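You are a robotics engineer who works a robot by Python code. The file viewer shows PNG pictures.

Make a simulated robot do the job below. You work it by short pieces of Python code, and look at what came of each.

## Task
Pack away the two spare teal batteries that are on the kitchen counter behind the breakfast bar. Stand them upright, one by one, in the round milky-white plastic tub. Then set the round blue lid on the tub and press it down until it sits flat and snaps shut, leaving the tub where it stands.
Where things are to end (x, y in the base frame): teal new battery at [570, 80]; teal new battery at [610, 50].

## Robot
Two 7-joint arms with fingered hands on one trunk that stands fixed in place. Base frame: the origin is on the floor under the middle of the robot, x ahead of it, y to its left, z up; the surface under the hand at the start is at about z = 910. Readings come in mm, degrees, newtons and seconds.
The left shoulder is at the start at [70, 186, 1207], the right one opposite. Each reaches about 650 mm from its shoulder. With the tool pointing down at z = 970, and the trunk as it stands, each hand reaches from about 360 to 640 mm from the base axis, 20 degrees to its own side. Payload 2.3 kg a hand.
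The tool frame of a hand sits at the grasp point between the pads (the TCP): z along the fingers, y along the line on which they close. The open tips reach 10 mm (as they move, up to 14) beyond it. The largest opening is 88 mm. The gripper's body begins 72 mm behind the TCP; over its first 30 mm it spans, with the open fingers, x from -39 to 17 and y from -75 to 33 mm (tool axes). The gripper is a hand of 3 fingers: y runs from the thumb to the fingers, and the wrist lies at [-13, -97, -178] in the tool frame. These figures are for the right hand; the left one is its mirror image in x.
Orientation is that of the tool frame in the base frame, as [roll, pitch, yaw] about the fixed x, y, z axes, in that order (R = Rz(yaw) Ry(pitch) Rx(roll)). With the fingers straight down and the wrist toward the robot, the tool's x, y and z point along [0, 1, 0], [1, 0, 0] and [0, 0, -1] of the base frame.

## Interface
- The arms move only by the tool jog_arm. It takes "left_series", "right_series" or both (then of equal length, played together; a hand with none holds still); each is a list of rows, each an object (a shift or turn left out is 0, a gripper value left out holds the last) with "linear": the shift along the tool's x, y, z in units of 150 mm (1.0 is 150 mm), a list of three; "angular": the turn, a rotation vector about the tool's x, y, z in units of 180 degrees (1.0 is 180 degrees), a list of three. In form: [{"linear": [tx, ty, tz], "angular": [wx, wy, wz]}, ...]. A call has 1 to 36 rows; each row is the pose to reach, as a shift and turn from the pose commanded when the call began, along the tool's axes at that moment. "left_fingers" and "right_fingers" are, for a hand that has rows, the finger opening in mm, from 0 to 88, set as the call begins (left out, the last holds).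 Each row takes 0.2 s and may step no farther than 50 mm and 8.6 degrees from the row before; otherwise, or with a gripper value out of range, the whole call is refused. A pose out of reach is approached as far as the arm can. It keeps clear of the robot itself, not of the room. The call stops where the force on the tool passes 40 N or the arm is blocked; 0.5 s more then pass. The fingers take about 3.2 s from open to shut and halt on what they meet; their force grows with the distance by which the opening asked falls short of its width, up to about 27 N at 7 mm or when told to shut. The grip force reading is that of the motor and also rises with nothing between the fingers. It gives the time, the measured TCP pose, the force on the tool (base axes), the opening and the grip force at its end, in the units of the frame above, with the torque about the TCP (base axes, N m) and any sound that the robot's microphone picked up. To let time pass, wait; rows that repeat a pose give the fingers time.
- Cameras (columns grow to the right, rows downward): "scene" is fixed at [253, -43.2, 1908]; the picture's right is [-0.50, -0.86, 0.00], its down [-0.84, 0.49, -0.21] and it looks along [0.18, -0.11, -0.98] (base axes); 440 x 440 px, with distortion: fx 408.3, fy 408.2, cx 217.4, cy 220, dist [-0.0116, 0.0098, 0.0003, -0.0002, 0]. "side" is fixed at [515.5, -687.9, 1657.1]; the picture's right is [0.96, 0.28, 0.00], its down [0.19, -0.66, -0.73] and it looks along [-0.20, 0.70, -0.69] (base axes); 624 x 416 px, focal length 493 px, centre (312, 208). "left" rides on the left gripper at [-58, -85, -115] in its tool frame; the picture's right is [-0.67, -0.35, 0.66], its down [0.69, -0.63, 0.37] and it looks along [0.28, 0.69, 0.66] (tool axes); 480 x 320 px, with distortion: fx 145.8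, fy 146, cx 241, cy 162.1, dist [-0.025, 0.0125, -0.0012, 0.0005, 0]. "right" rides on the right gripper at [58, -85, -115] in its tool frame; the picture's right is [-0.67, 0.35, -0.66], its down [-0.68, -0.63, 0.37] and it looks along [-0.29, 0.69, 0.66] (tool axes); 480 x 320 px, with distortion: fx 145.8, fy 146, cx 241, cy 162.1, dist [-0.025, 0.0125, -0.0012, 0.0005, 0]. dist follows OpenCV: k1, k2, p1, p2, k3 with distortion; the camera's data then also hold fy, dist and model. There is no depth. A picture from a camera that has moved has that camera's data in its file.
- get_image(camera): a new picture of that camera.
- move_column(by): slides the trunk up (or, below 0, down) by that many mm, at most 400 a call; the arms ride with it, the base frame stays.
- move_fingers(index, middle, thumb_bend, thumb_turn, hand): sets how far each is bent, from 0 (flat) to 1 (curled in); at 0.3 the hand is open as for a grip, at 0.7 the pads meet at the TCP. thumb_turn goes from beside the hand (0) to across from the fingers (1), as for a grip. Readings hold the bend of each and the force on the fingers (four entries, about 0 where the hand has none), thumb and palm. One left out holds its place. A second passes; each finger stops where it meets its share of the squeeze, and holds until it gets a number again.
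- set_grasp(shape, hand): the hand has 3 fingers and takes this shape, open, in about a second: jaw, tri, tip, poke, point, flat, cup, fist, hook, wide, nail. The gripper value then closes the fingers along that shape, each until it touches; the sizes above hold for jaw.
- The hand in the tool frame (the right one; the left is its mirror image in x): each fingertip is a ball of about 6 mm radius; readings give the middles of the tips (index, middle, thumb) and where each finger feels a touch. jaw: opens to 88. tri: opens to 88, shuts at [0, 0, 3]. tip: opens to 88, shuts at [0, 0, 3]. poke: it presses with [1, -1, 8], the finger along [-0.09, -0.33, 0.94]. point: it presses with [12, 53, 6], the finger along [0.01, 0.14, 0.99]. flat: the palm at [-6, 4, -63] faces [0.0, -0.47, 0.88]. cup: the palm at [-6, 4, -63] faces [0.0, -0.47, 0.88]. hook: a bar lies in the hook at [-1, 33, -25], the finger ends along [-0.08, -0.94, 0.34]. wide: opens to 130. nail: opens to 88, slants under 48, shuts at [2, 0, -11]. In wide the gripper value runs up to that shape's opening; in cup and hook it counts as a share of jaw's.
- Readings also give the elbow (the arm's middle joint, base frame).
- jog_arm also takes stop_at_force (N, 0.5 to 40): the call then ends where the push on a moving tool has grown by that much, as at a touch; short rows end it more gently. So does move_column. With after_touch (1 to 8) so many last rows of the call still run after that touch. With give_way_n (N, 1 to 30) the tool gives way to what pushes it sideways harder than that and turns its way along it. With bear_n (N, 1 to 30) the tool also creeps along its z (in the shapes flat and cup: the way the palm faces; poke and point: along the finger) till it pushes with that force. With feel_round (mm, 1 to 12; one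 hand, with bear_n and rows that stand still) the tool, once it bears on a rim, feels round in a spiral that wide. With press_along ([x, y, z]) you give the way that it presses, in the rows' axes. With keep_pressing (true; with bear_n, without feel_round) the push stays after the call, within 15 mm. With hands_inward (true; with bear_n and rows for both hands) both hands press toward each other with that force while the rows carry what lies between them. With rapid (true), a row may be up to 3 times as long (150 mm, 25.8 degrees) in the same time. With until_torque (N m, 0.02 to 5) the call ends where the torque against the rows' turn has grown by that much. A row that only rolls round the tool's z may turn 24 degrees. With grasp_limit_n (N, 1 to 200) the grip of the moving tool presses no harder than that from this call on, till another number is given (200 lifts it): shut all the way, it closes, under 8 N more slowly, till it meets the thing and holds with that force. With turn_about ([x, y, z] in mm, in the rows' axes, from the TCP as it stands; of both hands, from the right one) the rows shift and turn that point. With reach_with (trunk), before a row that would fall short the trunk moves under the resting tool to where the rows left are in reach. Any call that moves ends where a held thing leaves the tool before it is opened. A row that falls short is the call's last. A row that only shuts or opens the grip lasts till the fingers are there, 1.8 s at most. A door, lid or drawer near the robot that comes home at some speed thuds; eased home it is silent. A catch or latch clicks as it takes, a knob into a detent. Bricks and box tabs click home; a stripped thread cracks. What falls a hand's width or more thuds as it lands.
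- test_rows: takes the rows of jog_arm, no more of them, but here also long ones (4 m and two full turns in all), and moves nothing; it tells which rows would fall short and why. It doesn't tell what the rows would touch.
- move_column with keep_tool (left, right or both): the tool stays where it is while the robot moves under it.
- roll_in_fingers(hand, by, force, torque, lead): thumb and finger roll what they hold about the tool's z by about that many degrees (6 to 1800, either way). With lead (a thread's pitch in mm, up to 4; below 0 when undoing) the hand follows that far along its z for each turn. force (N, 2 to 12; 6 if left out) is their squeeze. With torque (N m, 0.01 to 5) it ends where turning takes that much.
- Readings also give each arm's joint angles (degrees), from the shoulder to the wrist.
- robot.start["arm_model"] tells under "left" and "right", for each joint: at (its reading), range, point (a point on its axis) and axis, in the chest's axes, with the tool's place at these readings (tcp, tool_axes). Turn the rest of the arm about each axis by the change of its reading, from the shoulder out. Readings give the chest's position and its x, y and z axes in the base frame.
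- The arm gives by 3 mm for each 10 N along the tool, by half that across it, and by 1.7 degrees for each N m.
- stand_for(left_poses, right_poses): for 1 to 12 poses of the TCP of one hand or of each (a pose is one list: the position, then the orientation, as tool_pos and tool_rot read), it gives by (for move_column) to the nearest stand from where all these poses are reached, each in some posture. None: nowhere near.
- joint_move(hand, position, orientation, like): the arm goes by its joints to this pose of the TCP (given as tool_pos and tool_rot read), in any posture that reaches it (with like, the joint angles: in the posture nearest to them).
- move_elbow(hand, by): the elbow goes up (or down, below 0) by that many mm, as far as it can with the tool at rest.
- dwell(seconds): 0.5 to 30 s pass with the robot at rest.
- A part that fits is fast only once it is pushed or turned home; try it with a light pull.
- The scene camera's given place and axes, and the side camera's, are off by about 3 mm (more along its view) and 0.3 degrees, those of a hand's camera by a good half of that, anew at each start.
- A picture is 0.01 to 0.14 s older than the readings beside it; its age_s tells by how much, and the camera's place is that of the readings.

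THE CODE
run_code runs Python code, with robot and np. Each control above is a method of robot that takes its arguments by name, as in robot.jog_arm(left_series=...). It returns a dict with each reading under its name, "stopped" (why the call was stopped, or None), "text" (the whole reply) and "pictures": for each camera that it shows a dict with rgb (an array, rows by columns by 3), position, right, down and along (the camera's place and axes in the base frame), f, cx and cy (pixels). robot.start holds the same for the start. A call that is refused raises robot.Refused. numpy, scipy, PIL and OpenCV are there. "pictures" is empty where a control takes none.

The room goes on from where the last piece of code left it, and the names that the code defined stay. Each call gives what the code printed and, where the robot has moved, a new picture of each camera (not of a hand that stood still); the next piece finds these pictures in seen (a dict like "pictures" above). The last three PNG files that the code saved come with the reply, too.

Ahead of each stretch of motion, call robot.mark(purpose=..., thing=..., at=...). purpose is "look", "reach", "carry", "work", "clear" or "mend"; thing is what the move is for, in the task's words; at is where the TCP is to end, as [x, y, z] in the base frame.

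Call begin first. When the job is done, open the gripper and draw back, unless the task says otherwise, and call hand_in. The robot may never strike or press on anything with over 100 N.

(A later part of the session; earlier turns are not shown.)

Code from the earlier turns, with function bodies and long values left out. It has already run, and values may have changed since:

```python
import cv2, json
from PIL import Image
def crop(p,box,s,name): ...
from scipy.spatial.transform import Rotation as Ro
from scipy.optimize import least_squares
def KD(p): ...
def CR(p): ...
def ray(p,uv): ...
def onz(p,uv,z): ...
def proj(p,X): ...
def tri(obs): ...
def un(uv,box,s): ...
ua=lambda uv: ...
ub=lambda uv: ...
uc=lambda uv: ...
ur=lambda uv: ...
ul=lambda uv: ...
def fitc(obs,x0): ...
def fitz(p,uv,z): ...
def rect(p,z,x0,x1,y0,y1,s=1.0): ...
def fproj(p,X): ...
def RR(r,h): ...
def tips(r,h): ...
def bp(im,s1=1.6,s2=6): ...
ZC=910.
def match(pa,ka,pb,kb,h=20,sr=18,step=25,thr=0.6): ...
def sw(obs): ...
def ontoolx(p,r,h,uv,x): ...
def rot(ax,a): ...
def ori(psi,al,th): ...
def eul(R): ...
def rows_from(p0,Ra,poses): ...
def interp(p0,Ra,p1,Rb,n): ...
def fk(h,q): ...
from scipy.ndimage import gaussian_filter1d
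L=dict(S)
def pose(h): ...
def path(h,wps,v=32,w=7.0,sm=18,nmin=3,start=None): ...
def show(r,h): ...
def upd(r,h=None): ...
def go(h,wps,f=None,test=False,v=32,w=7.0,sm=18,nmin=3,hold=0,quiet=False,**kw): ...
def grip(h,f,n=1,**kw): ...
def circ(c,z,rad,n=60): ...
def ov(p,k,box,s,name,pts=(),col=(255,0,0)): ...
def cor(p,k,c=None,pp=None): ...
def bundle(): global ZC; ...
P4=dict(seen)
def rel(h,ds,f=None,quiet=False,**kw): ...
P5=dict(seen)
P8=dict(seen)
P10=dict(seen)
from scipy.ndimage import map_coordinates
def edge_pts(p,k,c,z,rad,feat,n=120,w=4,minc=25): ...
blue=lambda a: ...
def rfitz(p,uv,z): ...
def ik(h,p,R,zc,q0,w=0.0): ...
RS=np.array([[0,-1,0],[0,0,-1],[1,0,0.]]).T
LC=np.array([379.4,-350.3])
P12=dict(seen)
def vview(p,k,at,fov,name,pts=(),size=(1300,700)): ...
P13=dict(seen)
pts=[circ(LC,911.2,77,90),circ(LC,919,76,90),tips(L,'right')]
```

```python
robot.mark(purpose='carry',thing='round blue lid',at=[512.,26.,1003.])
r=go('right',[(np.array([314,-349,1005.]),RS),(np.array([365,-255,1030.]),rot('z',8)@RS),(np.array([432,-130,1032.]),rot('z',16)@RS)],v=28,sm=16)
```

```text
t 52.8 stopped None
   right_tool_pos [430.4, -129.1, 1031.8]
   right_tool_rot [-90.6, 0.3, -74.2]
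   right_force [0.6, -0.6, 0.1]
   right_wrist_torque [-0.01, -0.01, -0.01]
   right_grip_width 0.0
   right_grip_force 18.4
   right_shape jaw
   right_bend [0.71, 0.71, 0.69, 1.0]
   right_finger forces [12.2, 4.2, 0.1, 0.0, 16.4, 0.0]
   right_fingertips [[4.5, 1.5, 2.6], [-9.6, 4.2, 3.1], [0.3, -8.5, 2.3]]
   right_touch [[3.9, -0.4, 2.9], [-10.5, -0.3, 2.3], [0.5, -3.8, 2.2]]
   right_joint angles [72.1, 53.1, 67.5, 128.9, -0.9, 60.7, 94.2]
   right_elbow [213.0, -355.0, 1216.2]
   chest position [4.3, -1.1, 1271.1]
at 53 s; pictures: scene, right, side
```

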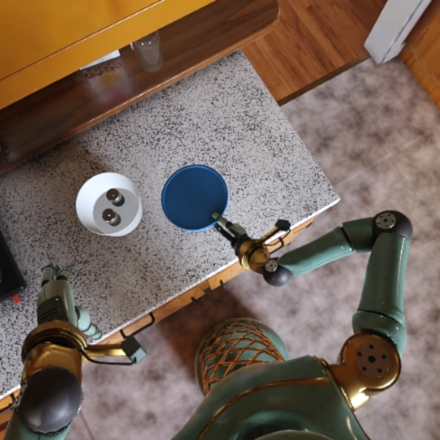

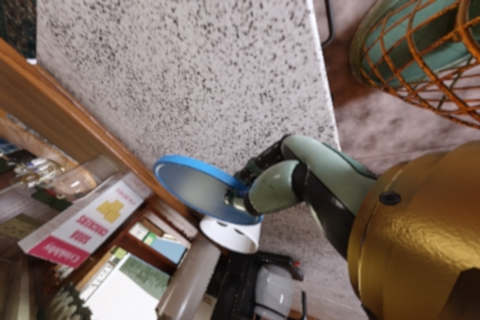

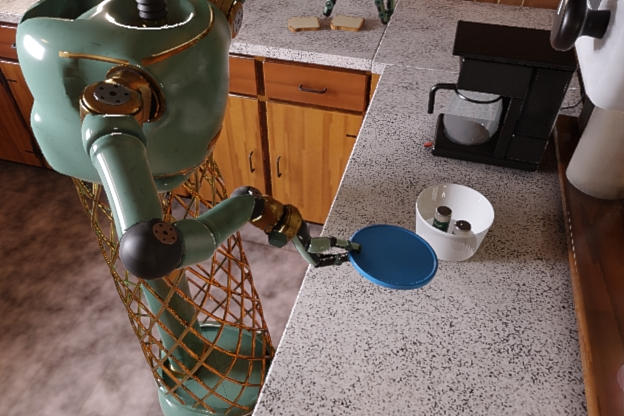

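```python
P14=dict(seen);L14=dict(L)
P14['left']=robot.get_image(camera='left')['pictures']['left']
from scipy.spatial import ConvexHull
def lidR(x): return Ro.from_rotvec(np.radians([x[3],x[4],0])).as_matrix()
PROF=[(0,76.8),(5.5,76.6),(8,74.5)]
def lidpts(x,n=90): return np.vstack([circ((0,0),h,rr,n) for h,rr in PROF])@lidR(x).T+x[:3]
def sdist(q,X,e):
    H=ConvexHull(fproj(q,X));return (e@H.equations[:,:2].T+H.equations[:,2]).max(1)
def sil_edges(p,k,X,feat,w=4,minc=.1,n=140):
    u=fproj(cor(p,k),X);H=ConvexHull(u);V=u[np.r_[H.vertices,H.vertices[0]]];s=np.r_[0,np.cumsum(np.linalg.norm(np.diff(V,axis=0),axis=1))]
    t=np.linspace(0,s[-1],n,endpoint=False);U=np.c_[np.interp(t,s,V[:,0]),np.interp(t,s,V[:,1])];T=np.roll(U,-1,0)-np.roll(U,1,0)
    F=feat(p['rgb'].astype(float));o=[];ss=np.arange(-w,w+.01,.1)
    for a,t in zip(U,T):
        nn=np.array([t[1],-t[0]]);nn/=np.linalg.norm(nn)
        if nn@(a-U.mean(0))<0:nn=-nn
        xy=a+ss[:,None]*nn
        if xy.min()<1 or xy[:,0].max()>F.shape[1]-2 or xy[:,1].max()>F.shape[0]-2: continue
        v=map_coordinates(F,[xy[:,1],xy[:,0]],order=1);d=-np.gradient(gaussian_filter1d(v,6));j=d.argmax()
        if j<8 or j>len(ss)-9 or v[max(j-18,0)]-v[min(j+18,len(ss)-1)]<minc: continue
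        o.append(xy[j])
    return np.array(o)
def fitsil(pics,model,x0,feat,minc,ws=(8,4,3),verbose=True,prior=None):
    x=np.array(x0,float)
    for w in ws:
        E=[(cor(p,k),sil_edges(p,k,model(x),feat,w,minc)) for p,k in pics];E=[e for e in E if len(e[1])>3]
        s=least_squares(lambda x:np.concatenate([sdist(q,model(x),e) for q,e in E]+([prior(x)] if prior else [])),x,loss='cauchy',f_scale=.4,diff_step=None,jac='3-point');x=s.x
    if verbose: print(x,[(len(e),round(float(np.median(sdist(q,model(x),e))),2),round(float(np.median(abs(sdist(q,model(x),e)))),2)) for q,e in E])
    return x
p,R=pose('right')
pics=lambda D,ks=('scene','side','right','left'):[(D[k],k) for k in ks]
xl=fitsil(pics(P14),lidpts,[*(p+R@[0,8,64]),-2,7],blue,22)
print('lid centre in tool',(xl[:3]-p)@R,'normal',lidR(xl)[:,2]@R)
for ks in (('scene','side'),('right',),('scene','side','left')): fitsil(pics(P14,ks),lidpts,xl,blue,22,(3,3))
def tubpts(x,n=90): return np.vstack([circ(x[:2],x[2],x[3]-.7,n),circ(x[:2],x[2]-2,x[3],n),circ(x[:2],ZC+.5,x[4],n)])
white=lambda a:a.min(2)
xt=fitsil([(P14['scene'],'scene'),(P13['side'],'side'),(P14['left'],'left'),(P4['right'],'right'),(P5['right'],'right'),(P10['right'],'right'),(P8['right'],'right')],tubpts,[587,64,999,74,61.5],white,30,(3,3))
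fitsil([(P14['scene'],'scene'),(P13['side'],'side')],tubpts,xt,white,30,(3,3))
pts=[lidpts(xl,50),tubpts(xt,50)]
vview(P14['right'],'right',xl[:3],75,'a.png',pts)
ov(P14['side'],'side',(290,170,510,300),6,'b.png',pts);ov(P14['left'],'left',(260,90,430,200),7,'c.png',pts);
```

```text
[ 490.5  -113.24 1020.19   -7.49    5.06] [(137, 0.01, 0.1), (135, -0.01, 0.19), (118, -0.1, 0.41), (135, 0.1, 0.5)]
lid centre in tool [ 1.17 10.95 62.26] normal [-0.11 -0.99  0.11]
[ 490.29 -113.38 1020.82   -7.44    5.68] [(136, 0.09, 0.19), (134, 0.0, 0.1)]
[ 488.86 -112.02 1020.02   -7.57    5.02] [(116, -0.0, 0.11)]
[ 490.51 -113.57 1021.12   -7.54    5.6 ] [(136, 0.01, 0.2), (134, 0.01, 0.1), (135, 0.2, 0.3)]
[587.62  64.12 997.93  74.58  63.27] [(129, -0.03, 0.13), (118, -0.03, 0.1), (124, -0.11, 0.21), (117, -0.01, 0.24), (131, 0.36, 0.44), (110, 0.05, 0.15), (109, -0.05, 0.18)]
[587.38  64.06 998.12  74.56  63.04] [(129, -0.0, 0.1), (118, -0.0, 0.1)]
at 53 s; pictures: a.png, b.png, c.png
```

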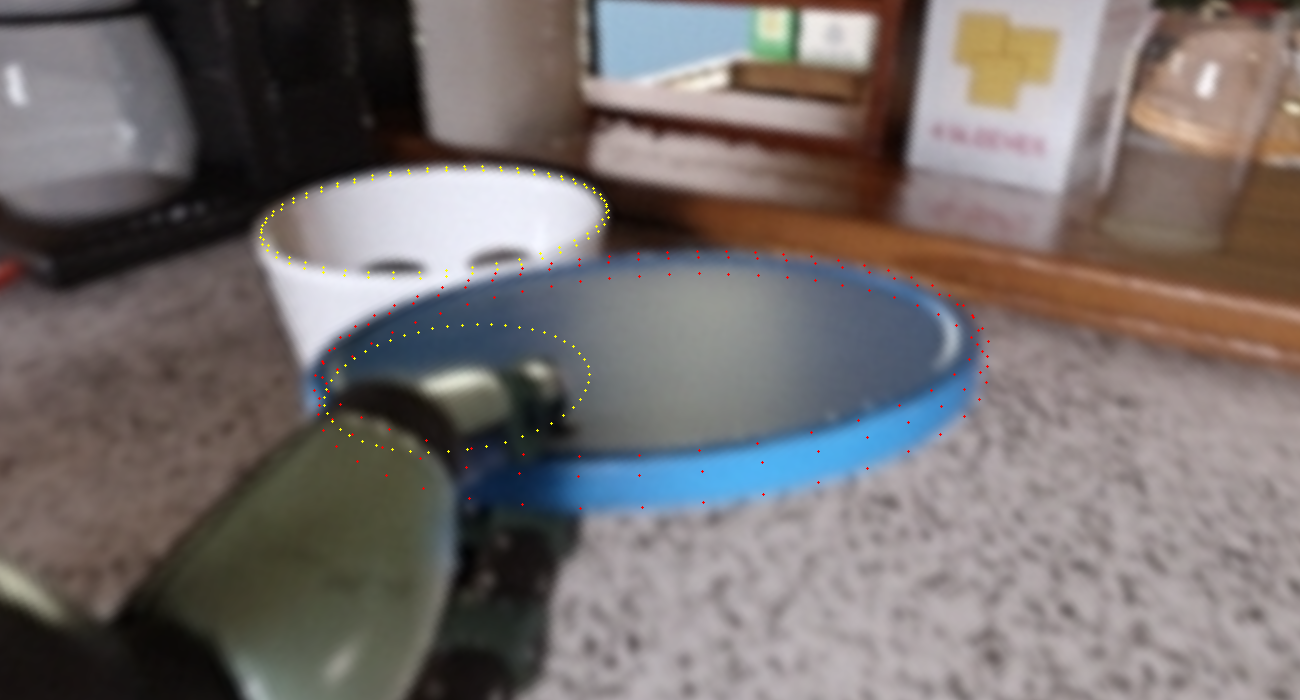

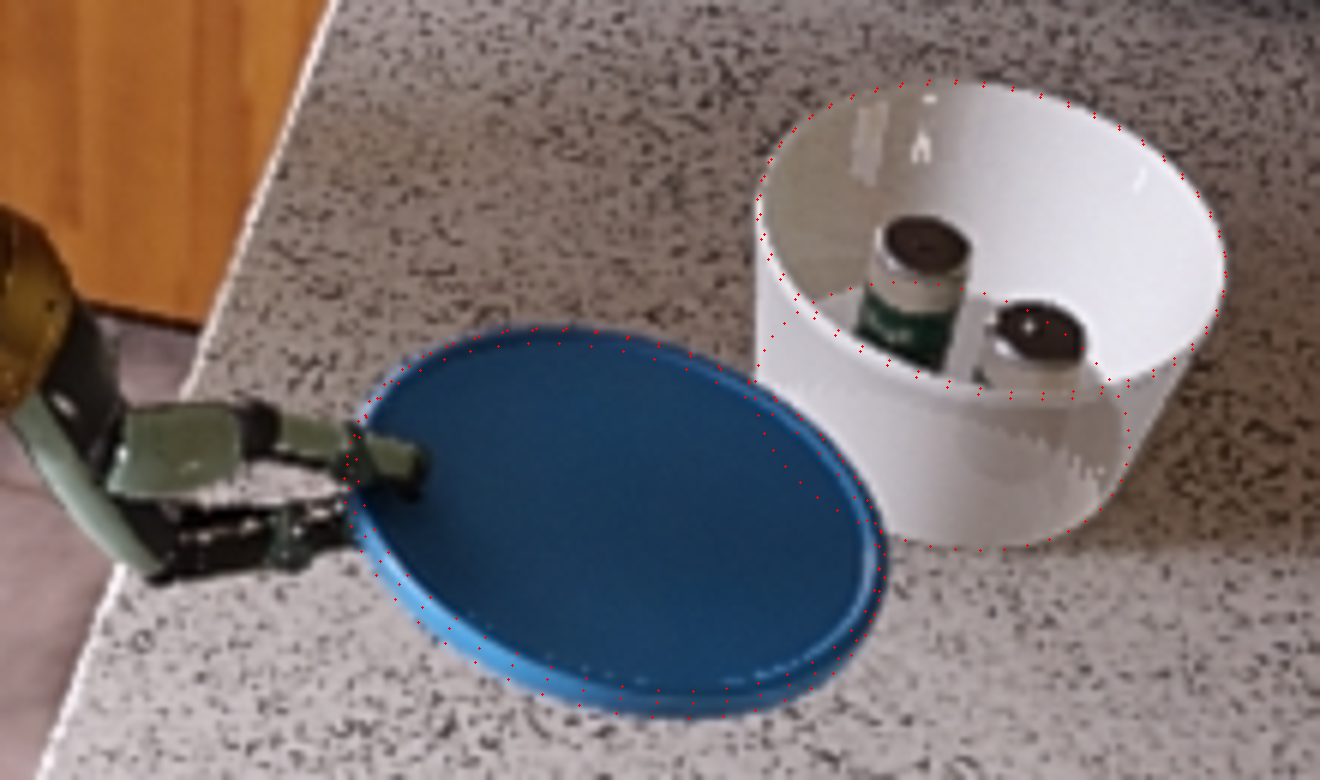

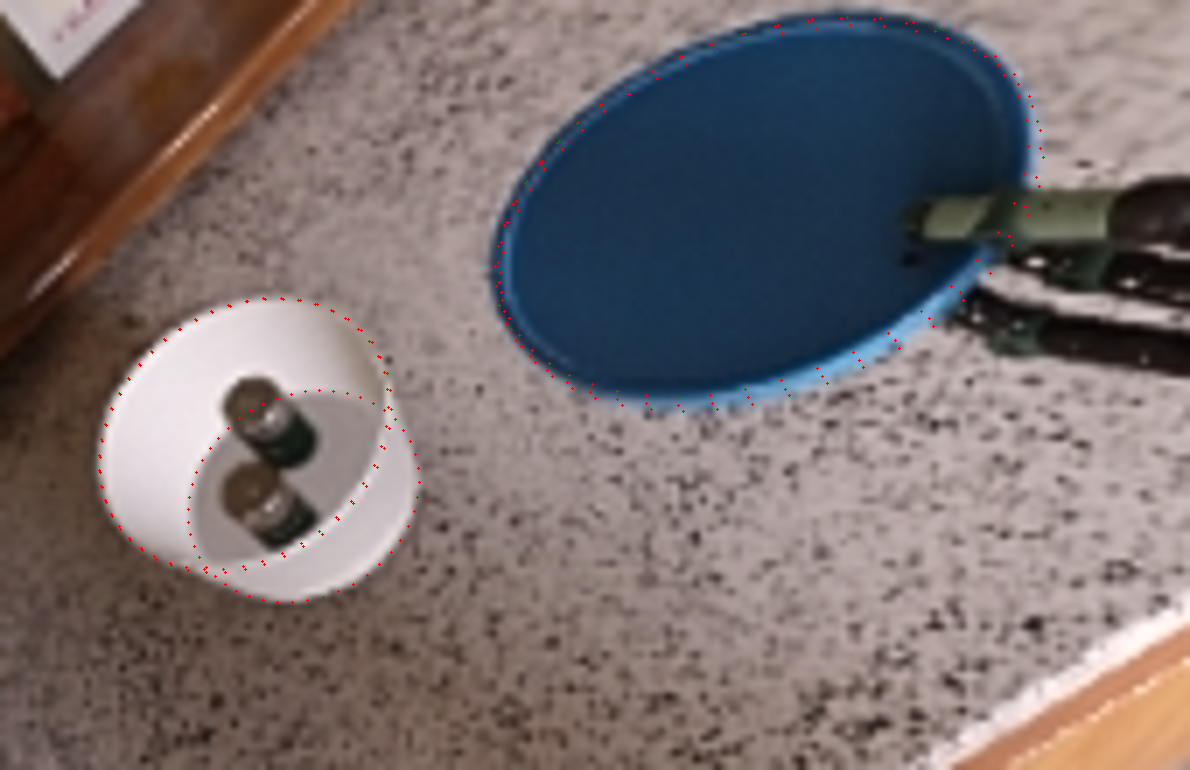

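```python
for a,b in [((928,241),(248,488)),((1039,326),(251,402))]:
    print('battery',tri([(cor(P14['side'],'side'),un(a,(290,170),6)),(cor(P14['left'],'left'),un(b,(260,90),7))]))
TC=np.array([587.5,64.1]);ZR=998.
xl=np.array([490.3,-113.4,1020.6,-7.5,5.3])
p,R=pose('right');lt=(xl[:3]-p)@R
Rl=lidR(xl).T@R
az=np.degrees(np.arctan2(*(Rl@(lt-[-2,3,3]))[[1,0]]));PHI=26.
Rl=rot('z',PHI-az)@Rl;u=np.array([np.cos(np.radians(PHI)),np.sin(np.radians(PHI)),0]);vv=np.array([-u[1],u[0],0])
T=np.r_[TC,ZR+13]-25*u-Rl@lt
print(T,eul(Rl))
r=go('right',[(T+[-12,-15,8],Rl),(T,Rl)],v=26,sm=8)
```

```text
battery (array([570.84,  78.66, 974.23]), [array([-0.04,  0.04]), array([-0.06, -0.03])])
battery (array([608.71,  47.24, 974.57]), [array([-0.2 ,  0.13]), array([-0.15, -0.06])])
[ 509.67   23.42 1014.49] [-83.43   6.06 -60.96]
t 55.4 stopped None
   right_tool_pos [511.2, 23.2, 1013.0]
   right_tool_rot [-83.4, 5.6, -60.8]
   right_force [0.7, 0.3, 0.8]
   right_wrist_torque [0.0, -0.01, 0.02]
   right_grip_width 0.0
   right_grip_force 17.9
   right_shape jaw
   right_bend [0.71, 0.71, 0.69, 1.0]
   right_finger forces [12.3, 4.2, 0.1, 0.0, 16.5, 0.0]
   right_fingertips [[4.5, 1.5, 2.6], [-9.6, 4.2, 3.1], [0.3, -8.5, 2.3]]
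   right_touch [[3.8, -1.1, 3.0], [-10.2, -0.1, 1.9], [0.6, -3.5, 1.8]]
   right_joint angles [68.2, 20.1, 73.4, 88.9, -2.1, 39.6, 97.2]
   right_elbow [276.0, -245.5, 1181.9]
   chest position [5.9, -0.2, 1271.1]
at 55 s; pictures: scene, right, side
```

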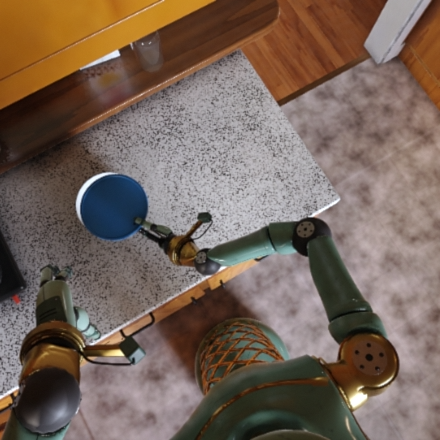

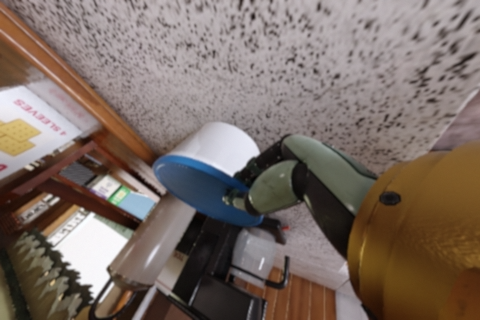

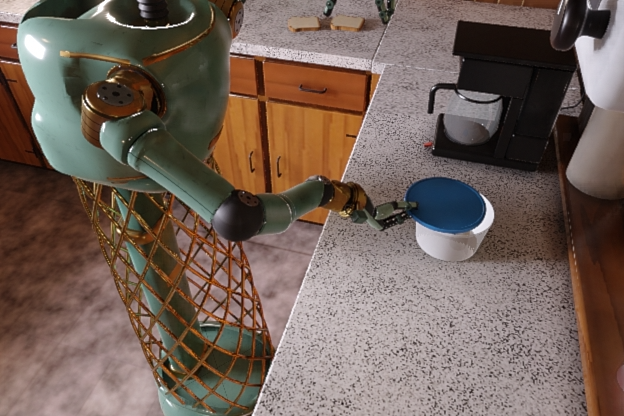

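```python
def snap():
    D=dict(seen)
    for k in ('left','right','scene','side'): D[k]=robot.get_image(camera=k)['pictures'][k]
    return D
UV=np.array([u,vv,[0,0,1]]).T
def report(D,x0,ks=('scene','side','right','left'),ws=(4,3,3)):
    x=fitsil(pics(D,ks),lidpts,x0,blue,22,ws)
    x2=fitsil(pics(D,('scene','side')),lidpts,x,blue,22,(3,3))
    for y in (x,x2): print(' offset along/left/up',(y[:3]-np.r_[TC,ZR])@UV,'tilt about u, v',np.r_[y[3:],0]@UV)
    pts=[lidpts(x,40),tubpts(xt,40)]
    vview(D['right'],'right',np.r_[TC,985]-25*u,70,'a.png',pts+[tips(L,'right')],size=(1200,800))
    ov(D['side'],'side',(370,165,510,270),9,'b.png');vview(D['left'],'left',np.r_[TC,985],np.degrees(2*np.arctan(135/np.linalg.norm(D['left']['position']-np.r_[TC,985]))),'c.png',size=(1000,800))
    return x,x2
P15=snap();L15=dict(L);p,R=pose('right')
x,x2=report(P15,[*(p+R@lt),0,0])
print((tips(L,'right')-np.r_[TC,ZR])@UV)
```

```text
[ 565.28   53.77 1009.58   -0.49    0.26] [(135, -0.1, 0.2), (134, -0.19, 0.25), (124, 0.13, 0.23), (134, 0.1, 0.7)]
[ 564.99   53.77 1009.99   -1.08    0.36] [(135, -0.1, 0.12), (134, -0.08, 0.2)]
 offset along/left/up [-24.5    0.46  11.58] tilt about u, v [-0.33  0.45  0.  ]
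 offset along/left/up [-24.76   0.58  11.99] tilt about u, v [-0.81  0.79  0.  ]
[[-83.51  -7.51  13.38]
 [-83.5    6.8   12.14]
 [-85.14  -4.39  23.64]]
at 55 s; pictures: a.png, b.png, c.png
```

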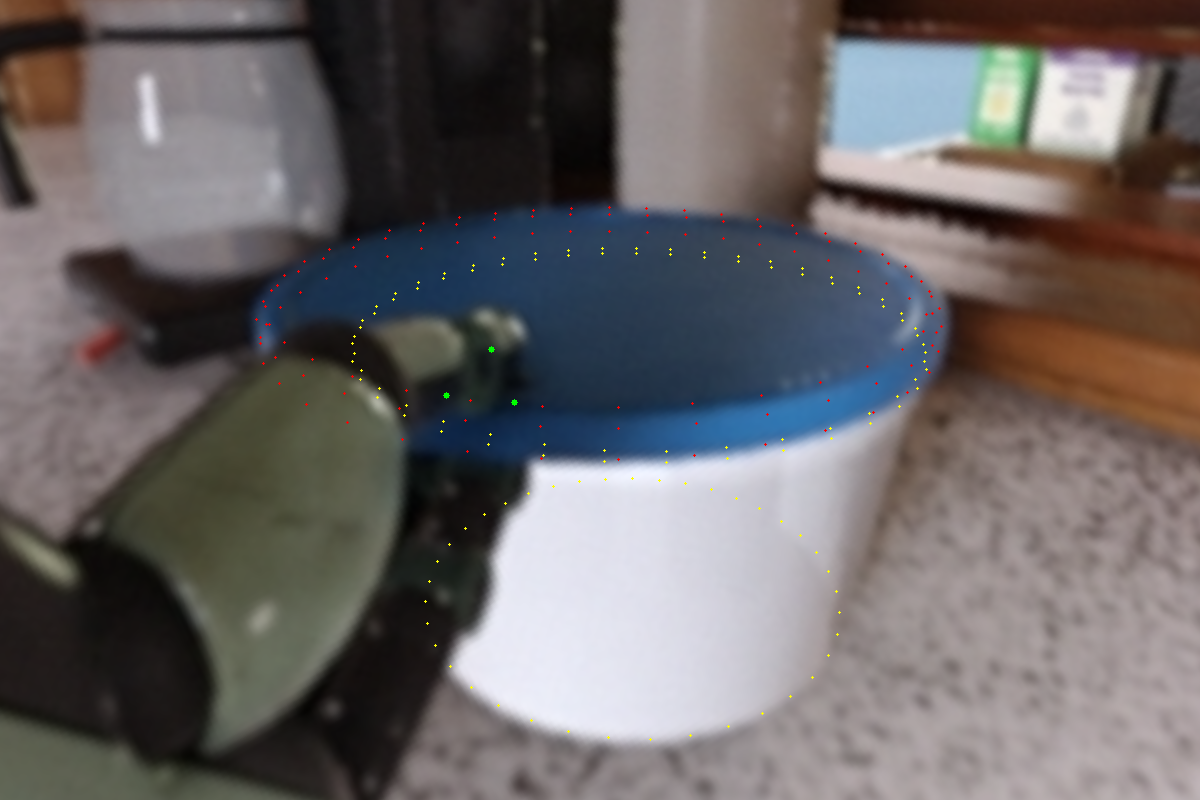

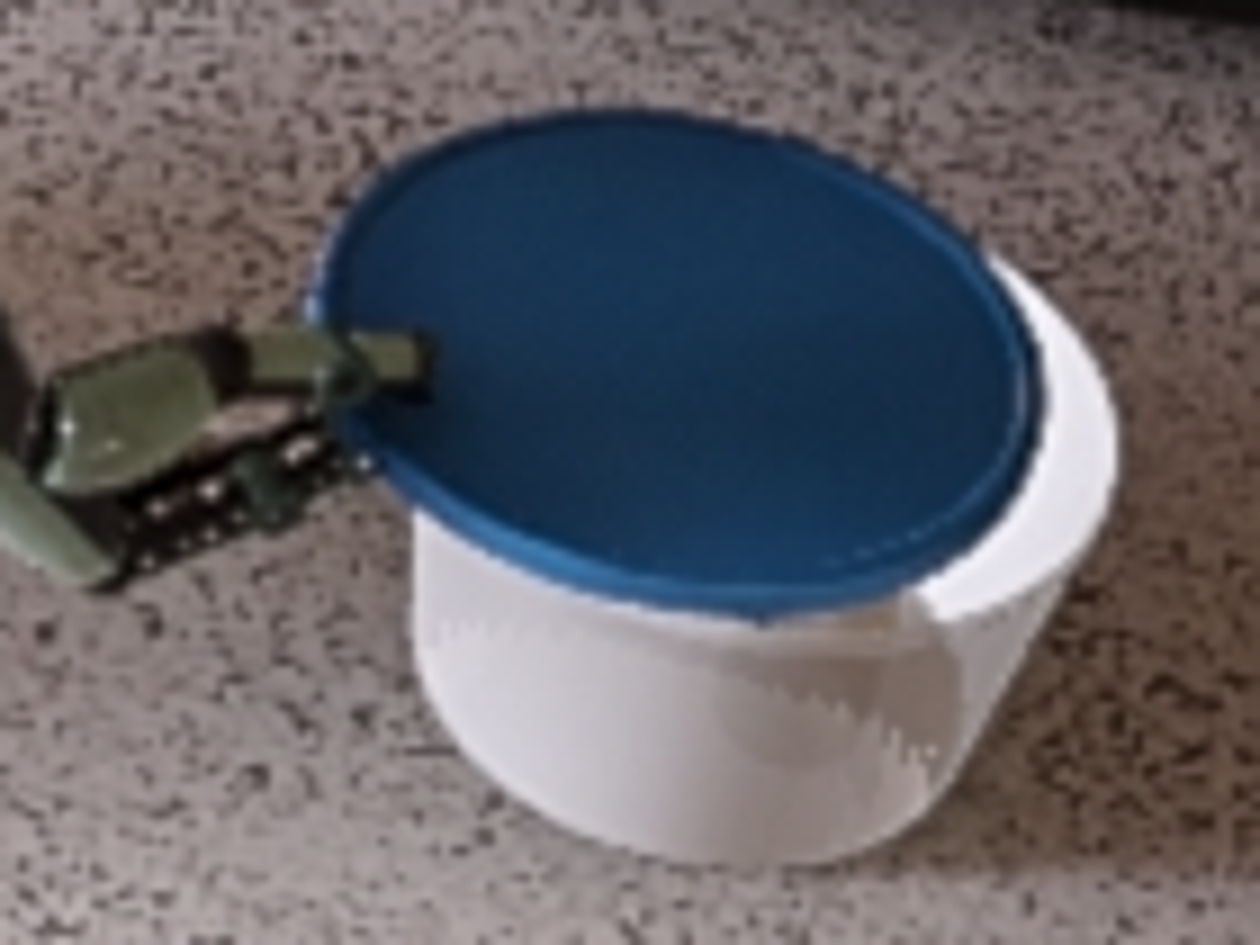

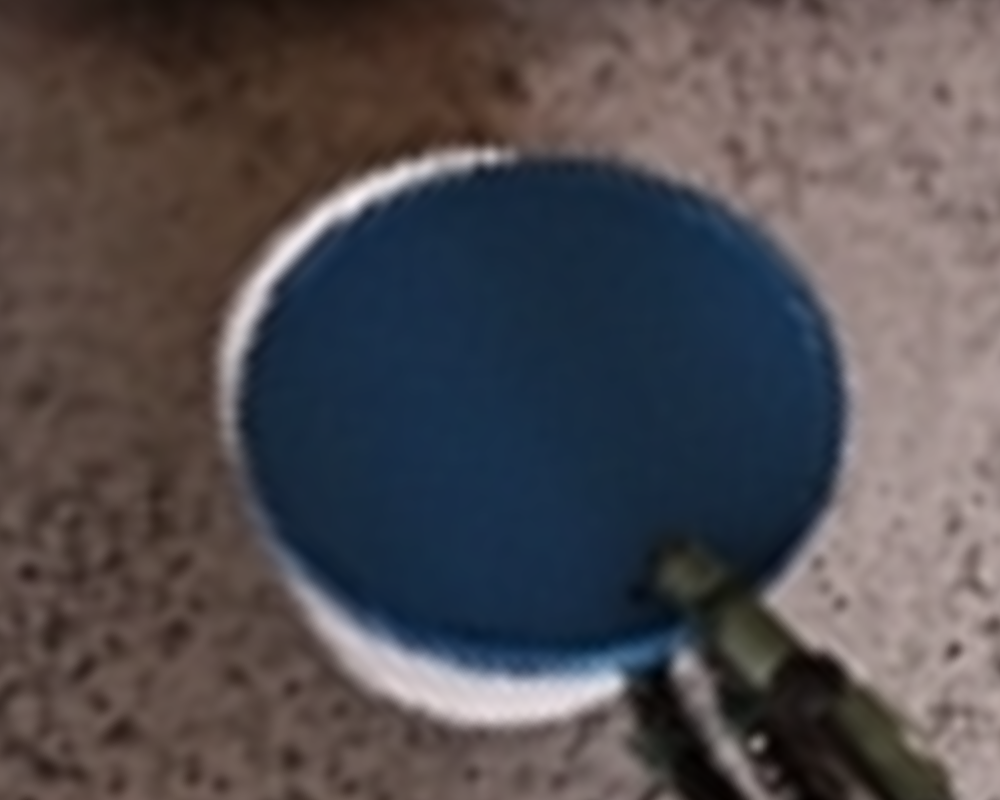

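```python
zs=[3.5,7,9.5,11.5,13,14.5]
r=rel('right',[(0.7*u-0.4*vv)*min(1,z/7)+[0,0,-z] for z in zs],stop_at_force=2.0)
P16=snap();L16=dict(L);p,R=pose('right')
x,x2=report(P16,[*(p+R@lt),0,0])
print((tips(L,'right')-np.r_[TC,ZR])@UV)
```

```text
t 57.0 stopped None
   right_tool_pos [511.2, 24.1, 998.4]
   right_tool_rot [-83.3, 5.6, -60.7]
   right_force [1.4, 0.5, -0.4]
   right_wrist_torque [0.04, -0.01, 0.02]
   right_grip_width 0.0
   right_grip_force 17.8
   right_shape jaw
   right_bend [0.71, 0.71, 0.69, 1.0]
   right_finger forces [12.4, 3.7, 0.0, 0.0, 16.4, 0.0]
   right_fingertips [[4.5, 1.5, 2.6], [-9.6, 4.2, 3.1], [0.3, -8.5, 2.3]]
   right_touch [[4.1, -1.0, 2.9], [-10.5, 0.1, 3.0], [-0.3, -3.9, 2.0]]
   right_joint angles [65.4, 19.3, 73.9, 85.6, -5.5, 37.8, 98.4]
   right_elbow [268.3, -240.5, 1173.8]
   chest position [5.8, -0.2, 1271.1]
[565.47  52.47 999.13   1.03  -1.46] [(132, -0.19, 0.2), (134, -0.2, 0.2), (125, 0.01, 0.3), (135, -0.0, 0.6)]
[565.44  52.55 998.64   0.76  -1.14] [(132, -0.1, 0.2), (134, -0.09, 0.19)]
 offset along/left/up [-24.9   -0.8    1.13] tilt about u, v [ 0.29 -1.77  0.  ]
 offset along/left/up [-24.89  -0.71   0.64] tilt about u, v [ 0.18 -1.36  0.  ]
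[[-83.11  -6.7   -1.22]
 [-83.12   7.61  -2.45]
 [-84.76  -3.58   9.04]]
at 57 s; pictures: scene, right, side, a.png, b.png, c.png
```

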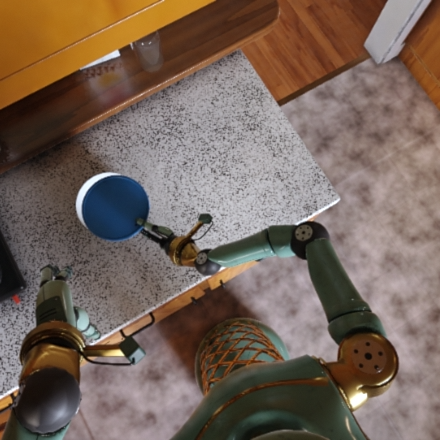

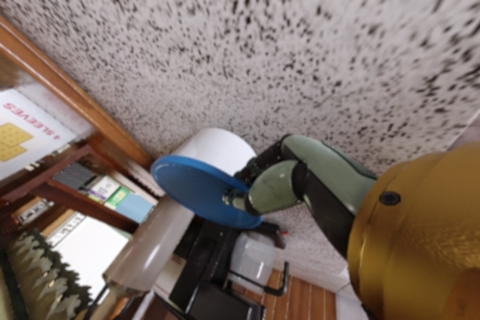

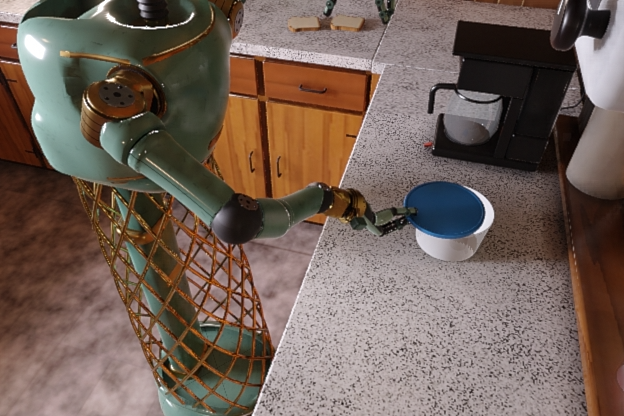

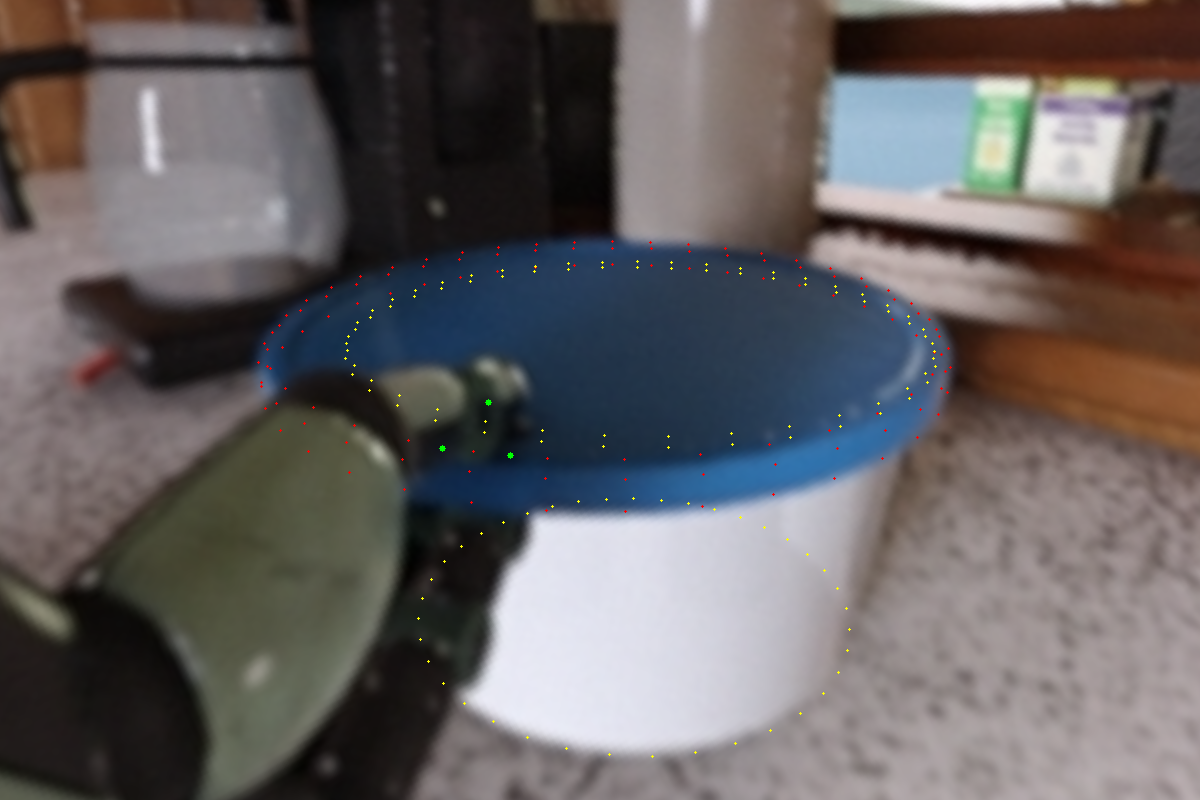

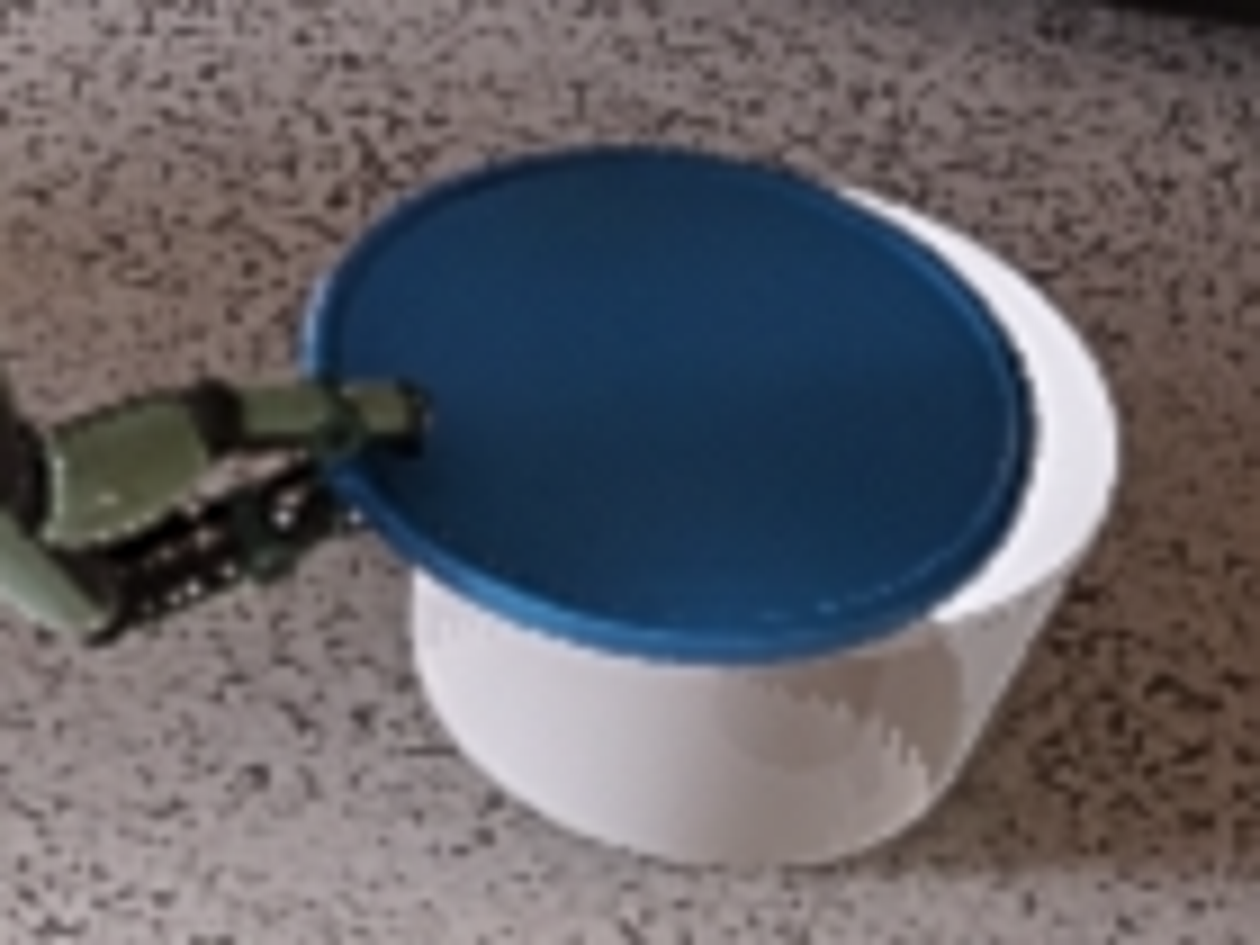

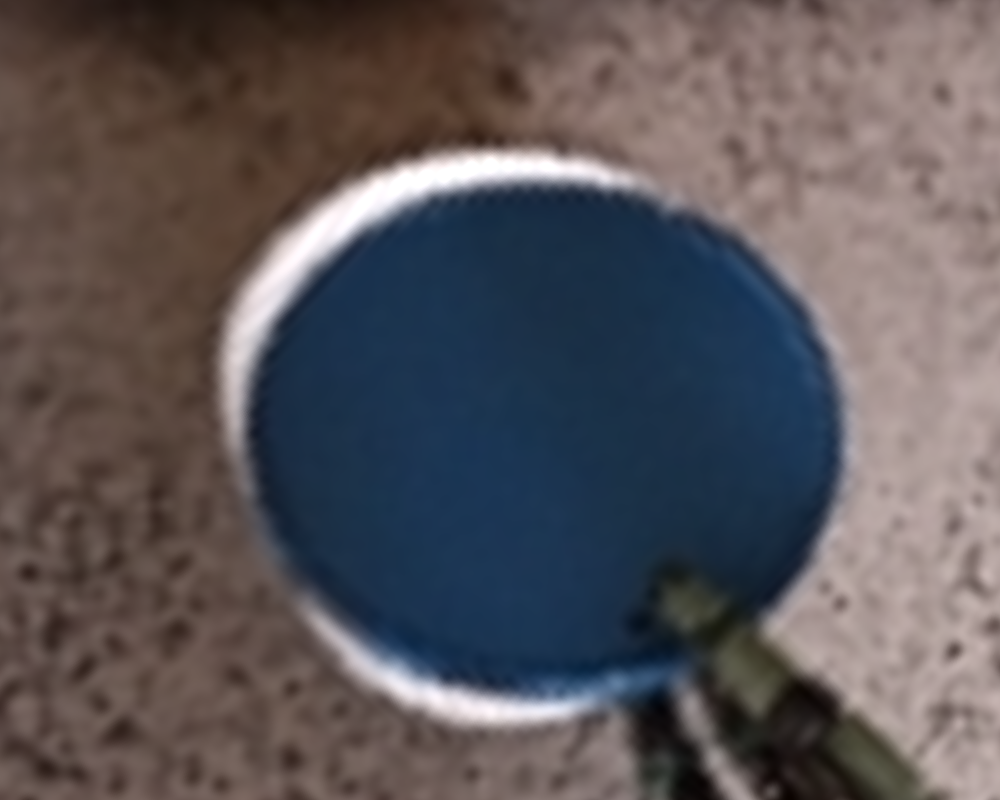

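```python
p,R=pose('right')
robot.mark(purpose='clear',thing='round blue lid',at=[float(a) for a in p-32*u])
r=grip('right',32,1)
P17=snap();L17=dict(L)
x,x2=report(P17,x)
print((tips(L,'right')-np.r_[TC,ZR])@UV)
```

```text
t 58.4 stopped None
   right_tool_pos [511.2, 23.8, 998.1]
   right_tool_rot [-83.5, 5.5, -60.8]
   right_force [-0.3, 0.1, 0.1]
   right_mean force [0.17, 0.1, 0.06]
   right_wrist_torque [0.0, -0.03, -0.01]
   right_grip_width 31.4
   right_grip_force 0.0
   right_shape jaw
   right_bend [0.56, 0.55, 0.56, 1.0]
   right_finger forces [0.1, 0.1, 0.1, 0.0, 0.0, 0.0]
   right_fingertips [[4.8, 22.0, 2.9], [-10.3, 21.9, 3.1], [-1.3, -22.9, 2.8]]
   right_joint angles [65.4, 19.4, 73.8, 85.6, -5.3, 37.8, 98.4]
   right_elbow [269.9, -241.3, 1174.5]
   chest position [5.9, -0.2, 1271.1]
[565.86  52.5  998.31   2.45  -4.06] [(135, -0.2, 0.21), (134, -0.15, 0.21), (111, 0.02, 0.28), (135, -0.09, 0.49)]
[565.73  52.61 997.65   2.2   -3.91] [(135, -0.2, 0.2), (134, -0.09, 0.19)]
 offset along/left/up [-24.54  -0.94   0.31] tilt about u, v [ 0.42 -4.72  0.  ]
 offset along/left/up [-24.6   -0.79  -0.35] tilt about u, v [ 0.27 -4.48  0.  ]
[[-80.73  -5.18 -21.79]
 [-81.38   9.82 -20.22]
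 [-86.    -3.68  23.19]]
at 58 s; pictures: scene, right, side, a.png, b.png, c.png
```

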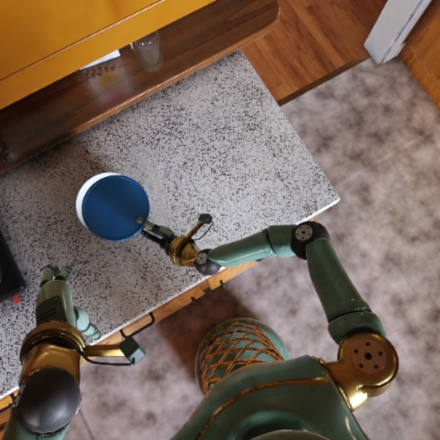

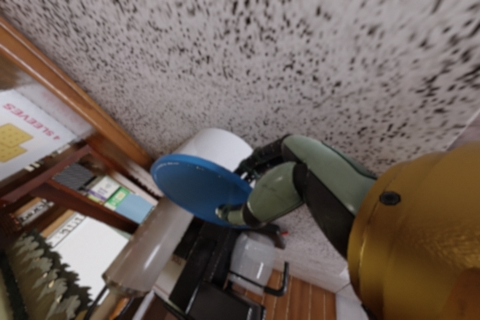

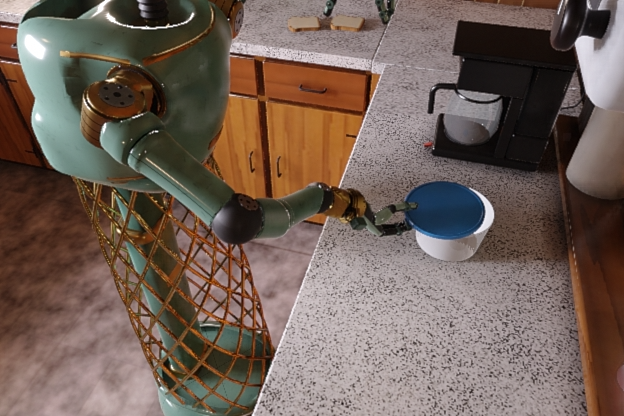

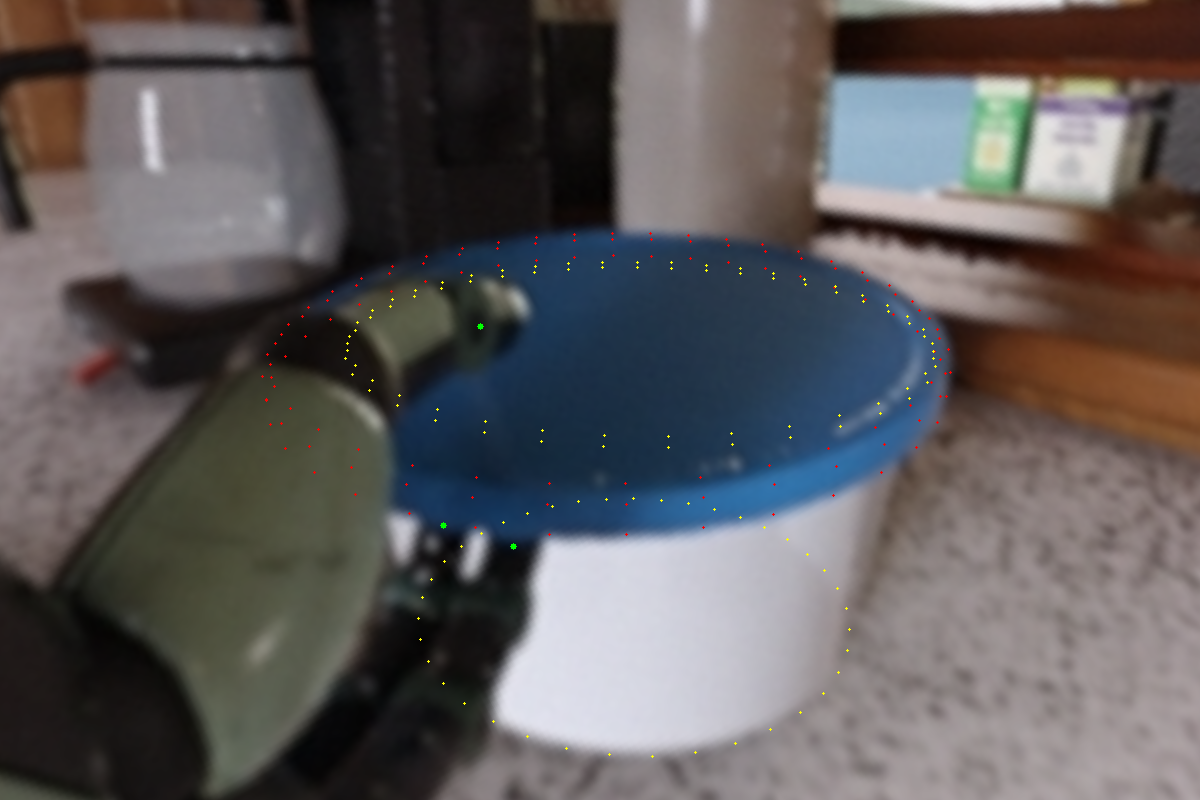

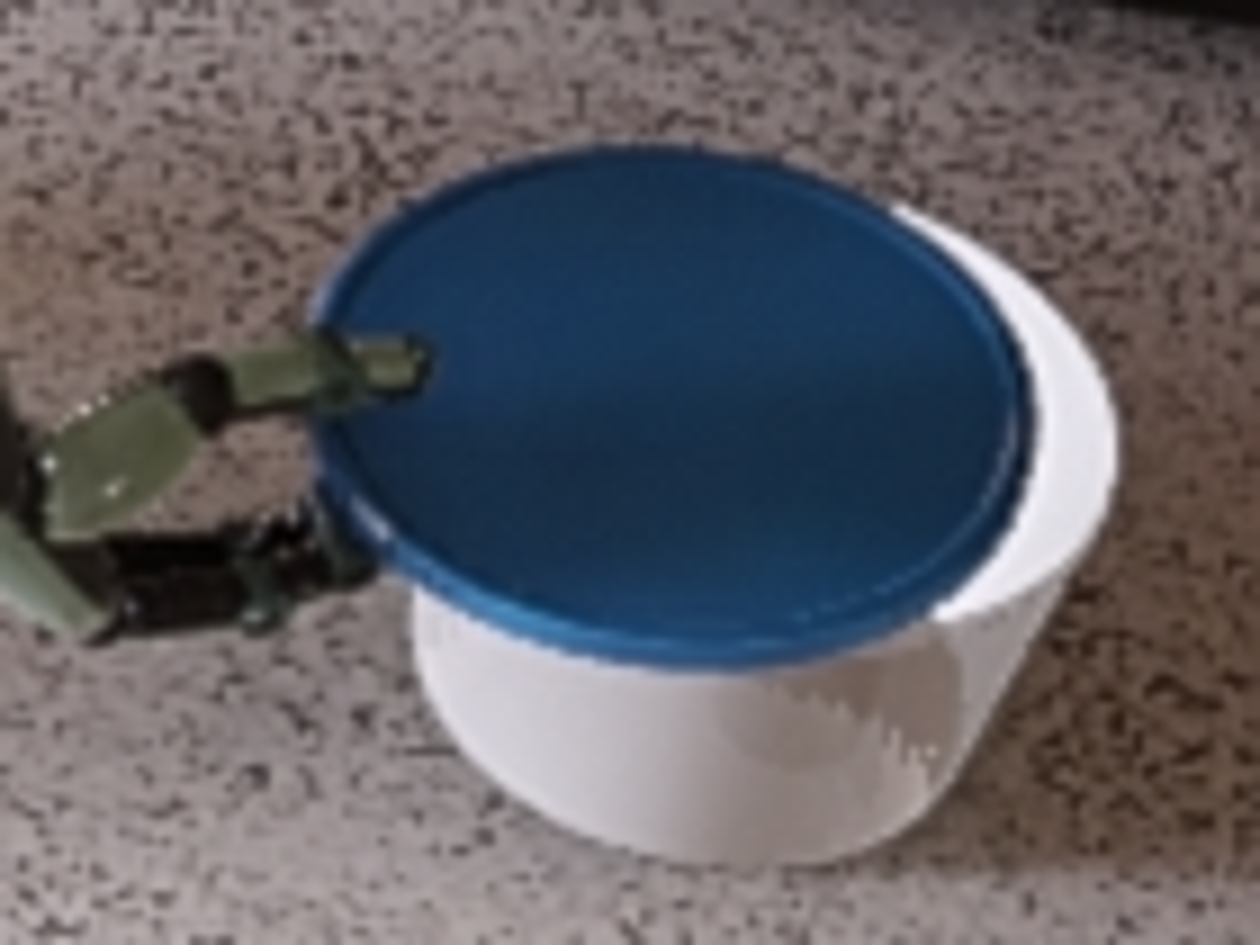

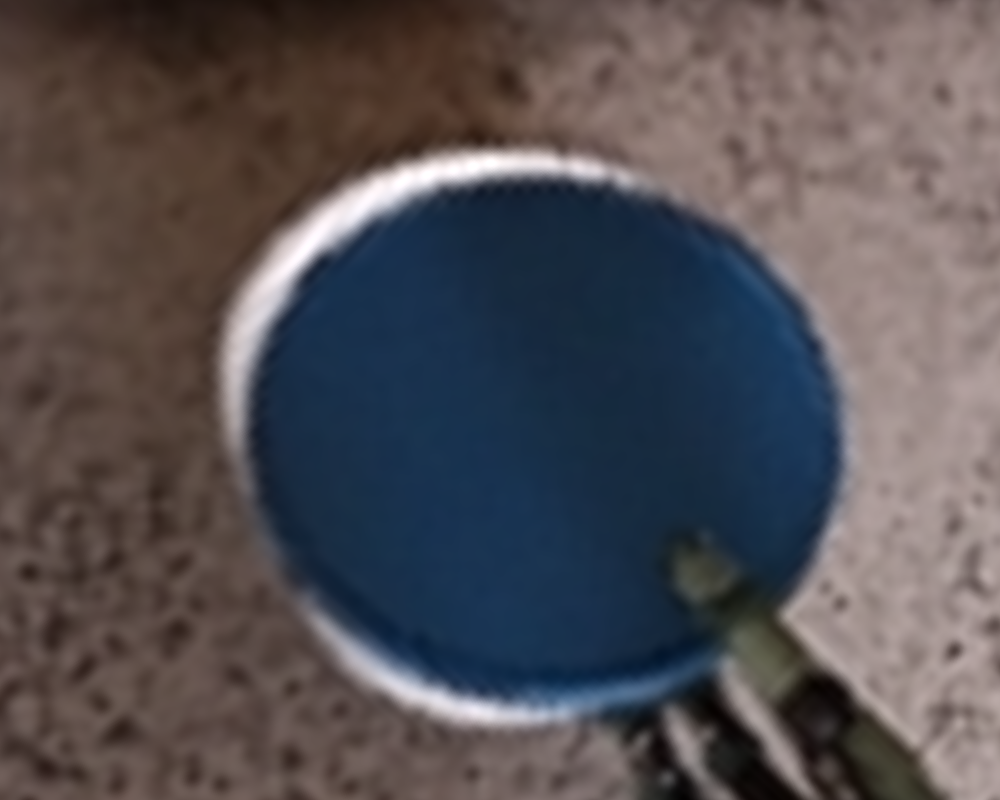

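```python
ft=np.array([-2.4,22,3.]);p,R=pose('right')
Rq=rot('z',PHI)@rot('y',-6)@RS
W0=np.r_[TC,ZR]
at=lambda a,b,c,R_=None:W0+UV@[a,b,c]-(Rq if R_ is None else R_)@ft
r=go('right',[(at(-116,1,-21,R),R),(at(-114,-0.8,-3),Rq)],v=14,sm=3,quiet=True)
print((tips(L,'right')-W0)@UV)
robot.mark(purpose='work',thing='round blue lid',at=[float(a) for a in at(-82.5,0,-2.5)])
r=go('right',[(at(-91,-0.8,-2.8),Rq)],v=5)
P18=snap();L18=dict(L)
x0=x.copy();x0[:3]+=16*u
x,x2=report(P18,x0,ws=(6,4,3))
print((tips(L,'right')-W0)@UV)
```

```text
[[-114.54   -9.74   -1.17]
 [-114.83    4.36   -1.47]
 [-119.39   -5.12   42.47]]
t 61.7 stopped None
   right_tool_pos [501.2, 20.0, 1014.3]
   right_tool_rot [-84.2, 0.1, -64.0]
   right_force [0.4, 0.0, -0.1]
   right_wrist_torque [0.0, 0.02, -0.01]
   right_grip_width 31.8
   right_grip_force 0.0
   right_shape jaw
   right_bend [0.56, 0.55, 0.56, 1.0]
   right_finger forces [0.1, 0.0, 0.1, 0.1, 0.0, 0.0]
   right_fingertips [[4.8, 22.0, 2.9], [-9.3, 22.3, 2.6], [0.1, -21.9, 2.8]]
   right_joint angles [68.0, 18.7, 72.9, 92.6, -0.9, 50.4, 93.8]
   right_elbow [273.4, -238.5, 1180.0]
   chest position [5.9, -0.0, 1271.1]
[580.17  60.28 998.09   2.27  -3.22] [(137, 0.0, 0.2), (140, -0.1, 0.1), (115, -0.1, 0.2), (135, 0.0, 0.5)]
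[579.86  60.14 998.17   2.06  -3.78] [(137, 0.01, 0.12), (140, -0.01, 0.11)]
 offset along/left/up [-8.26 -0.22  0.09] tilt about u, v [ 0.63 -3.89  0.  ]
 offset along/left/up [-8.6  -0.22  0.17] tilt about u, v [ 0.2  -4.31  0.  ]
[[-91.79  -6.57  -5.3 ]
 [-92.06   7.53  -5.61]
 [-96.33  -1.94  38.37]]
at 62 s; pictures: scene, right, side, a.png, b.png, c.png
```

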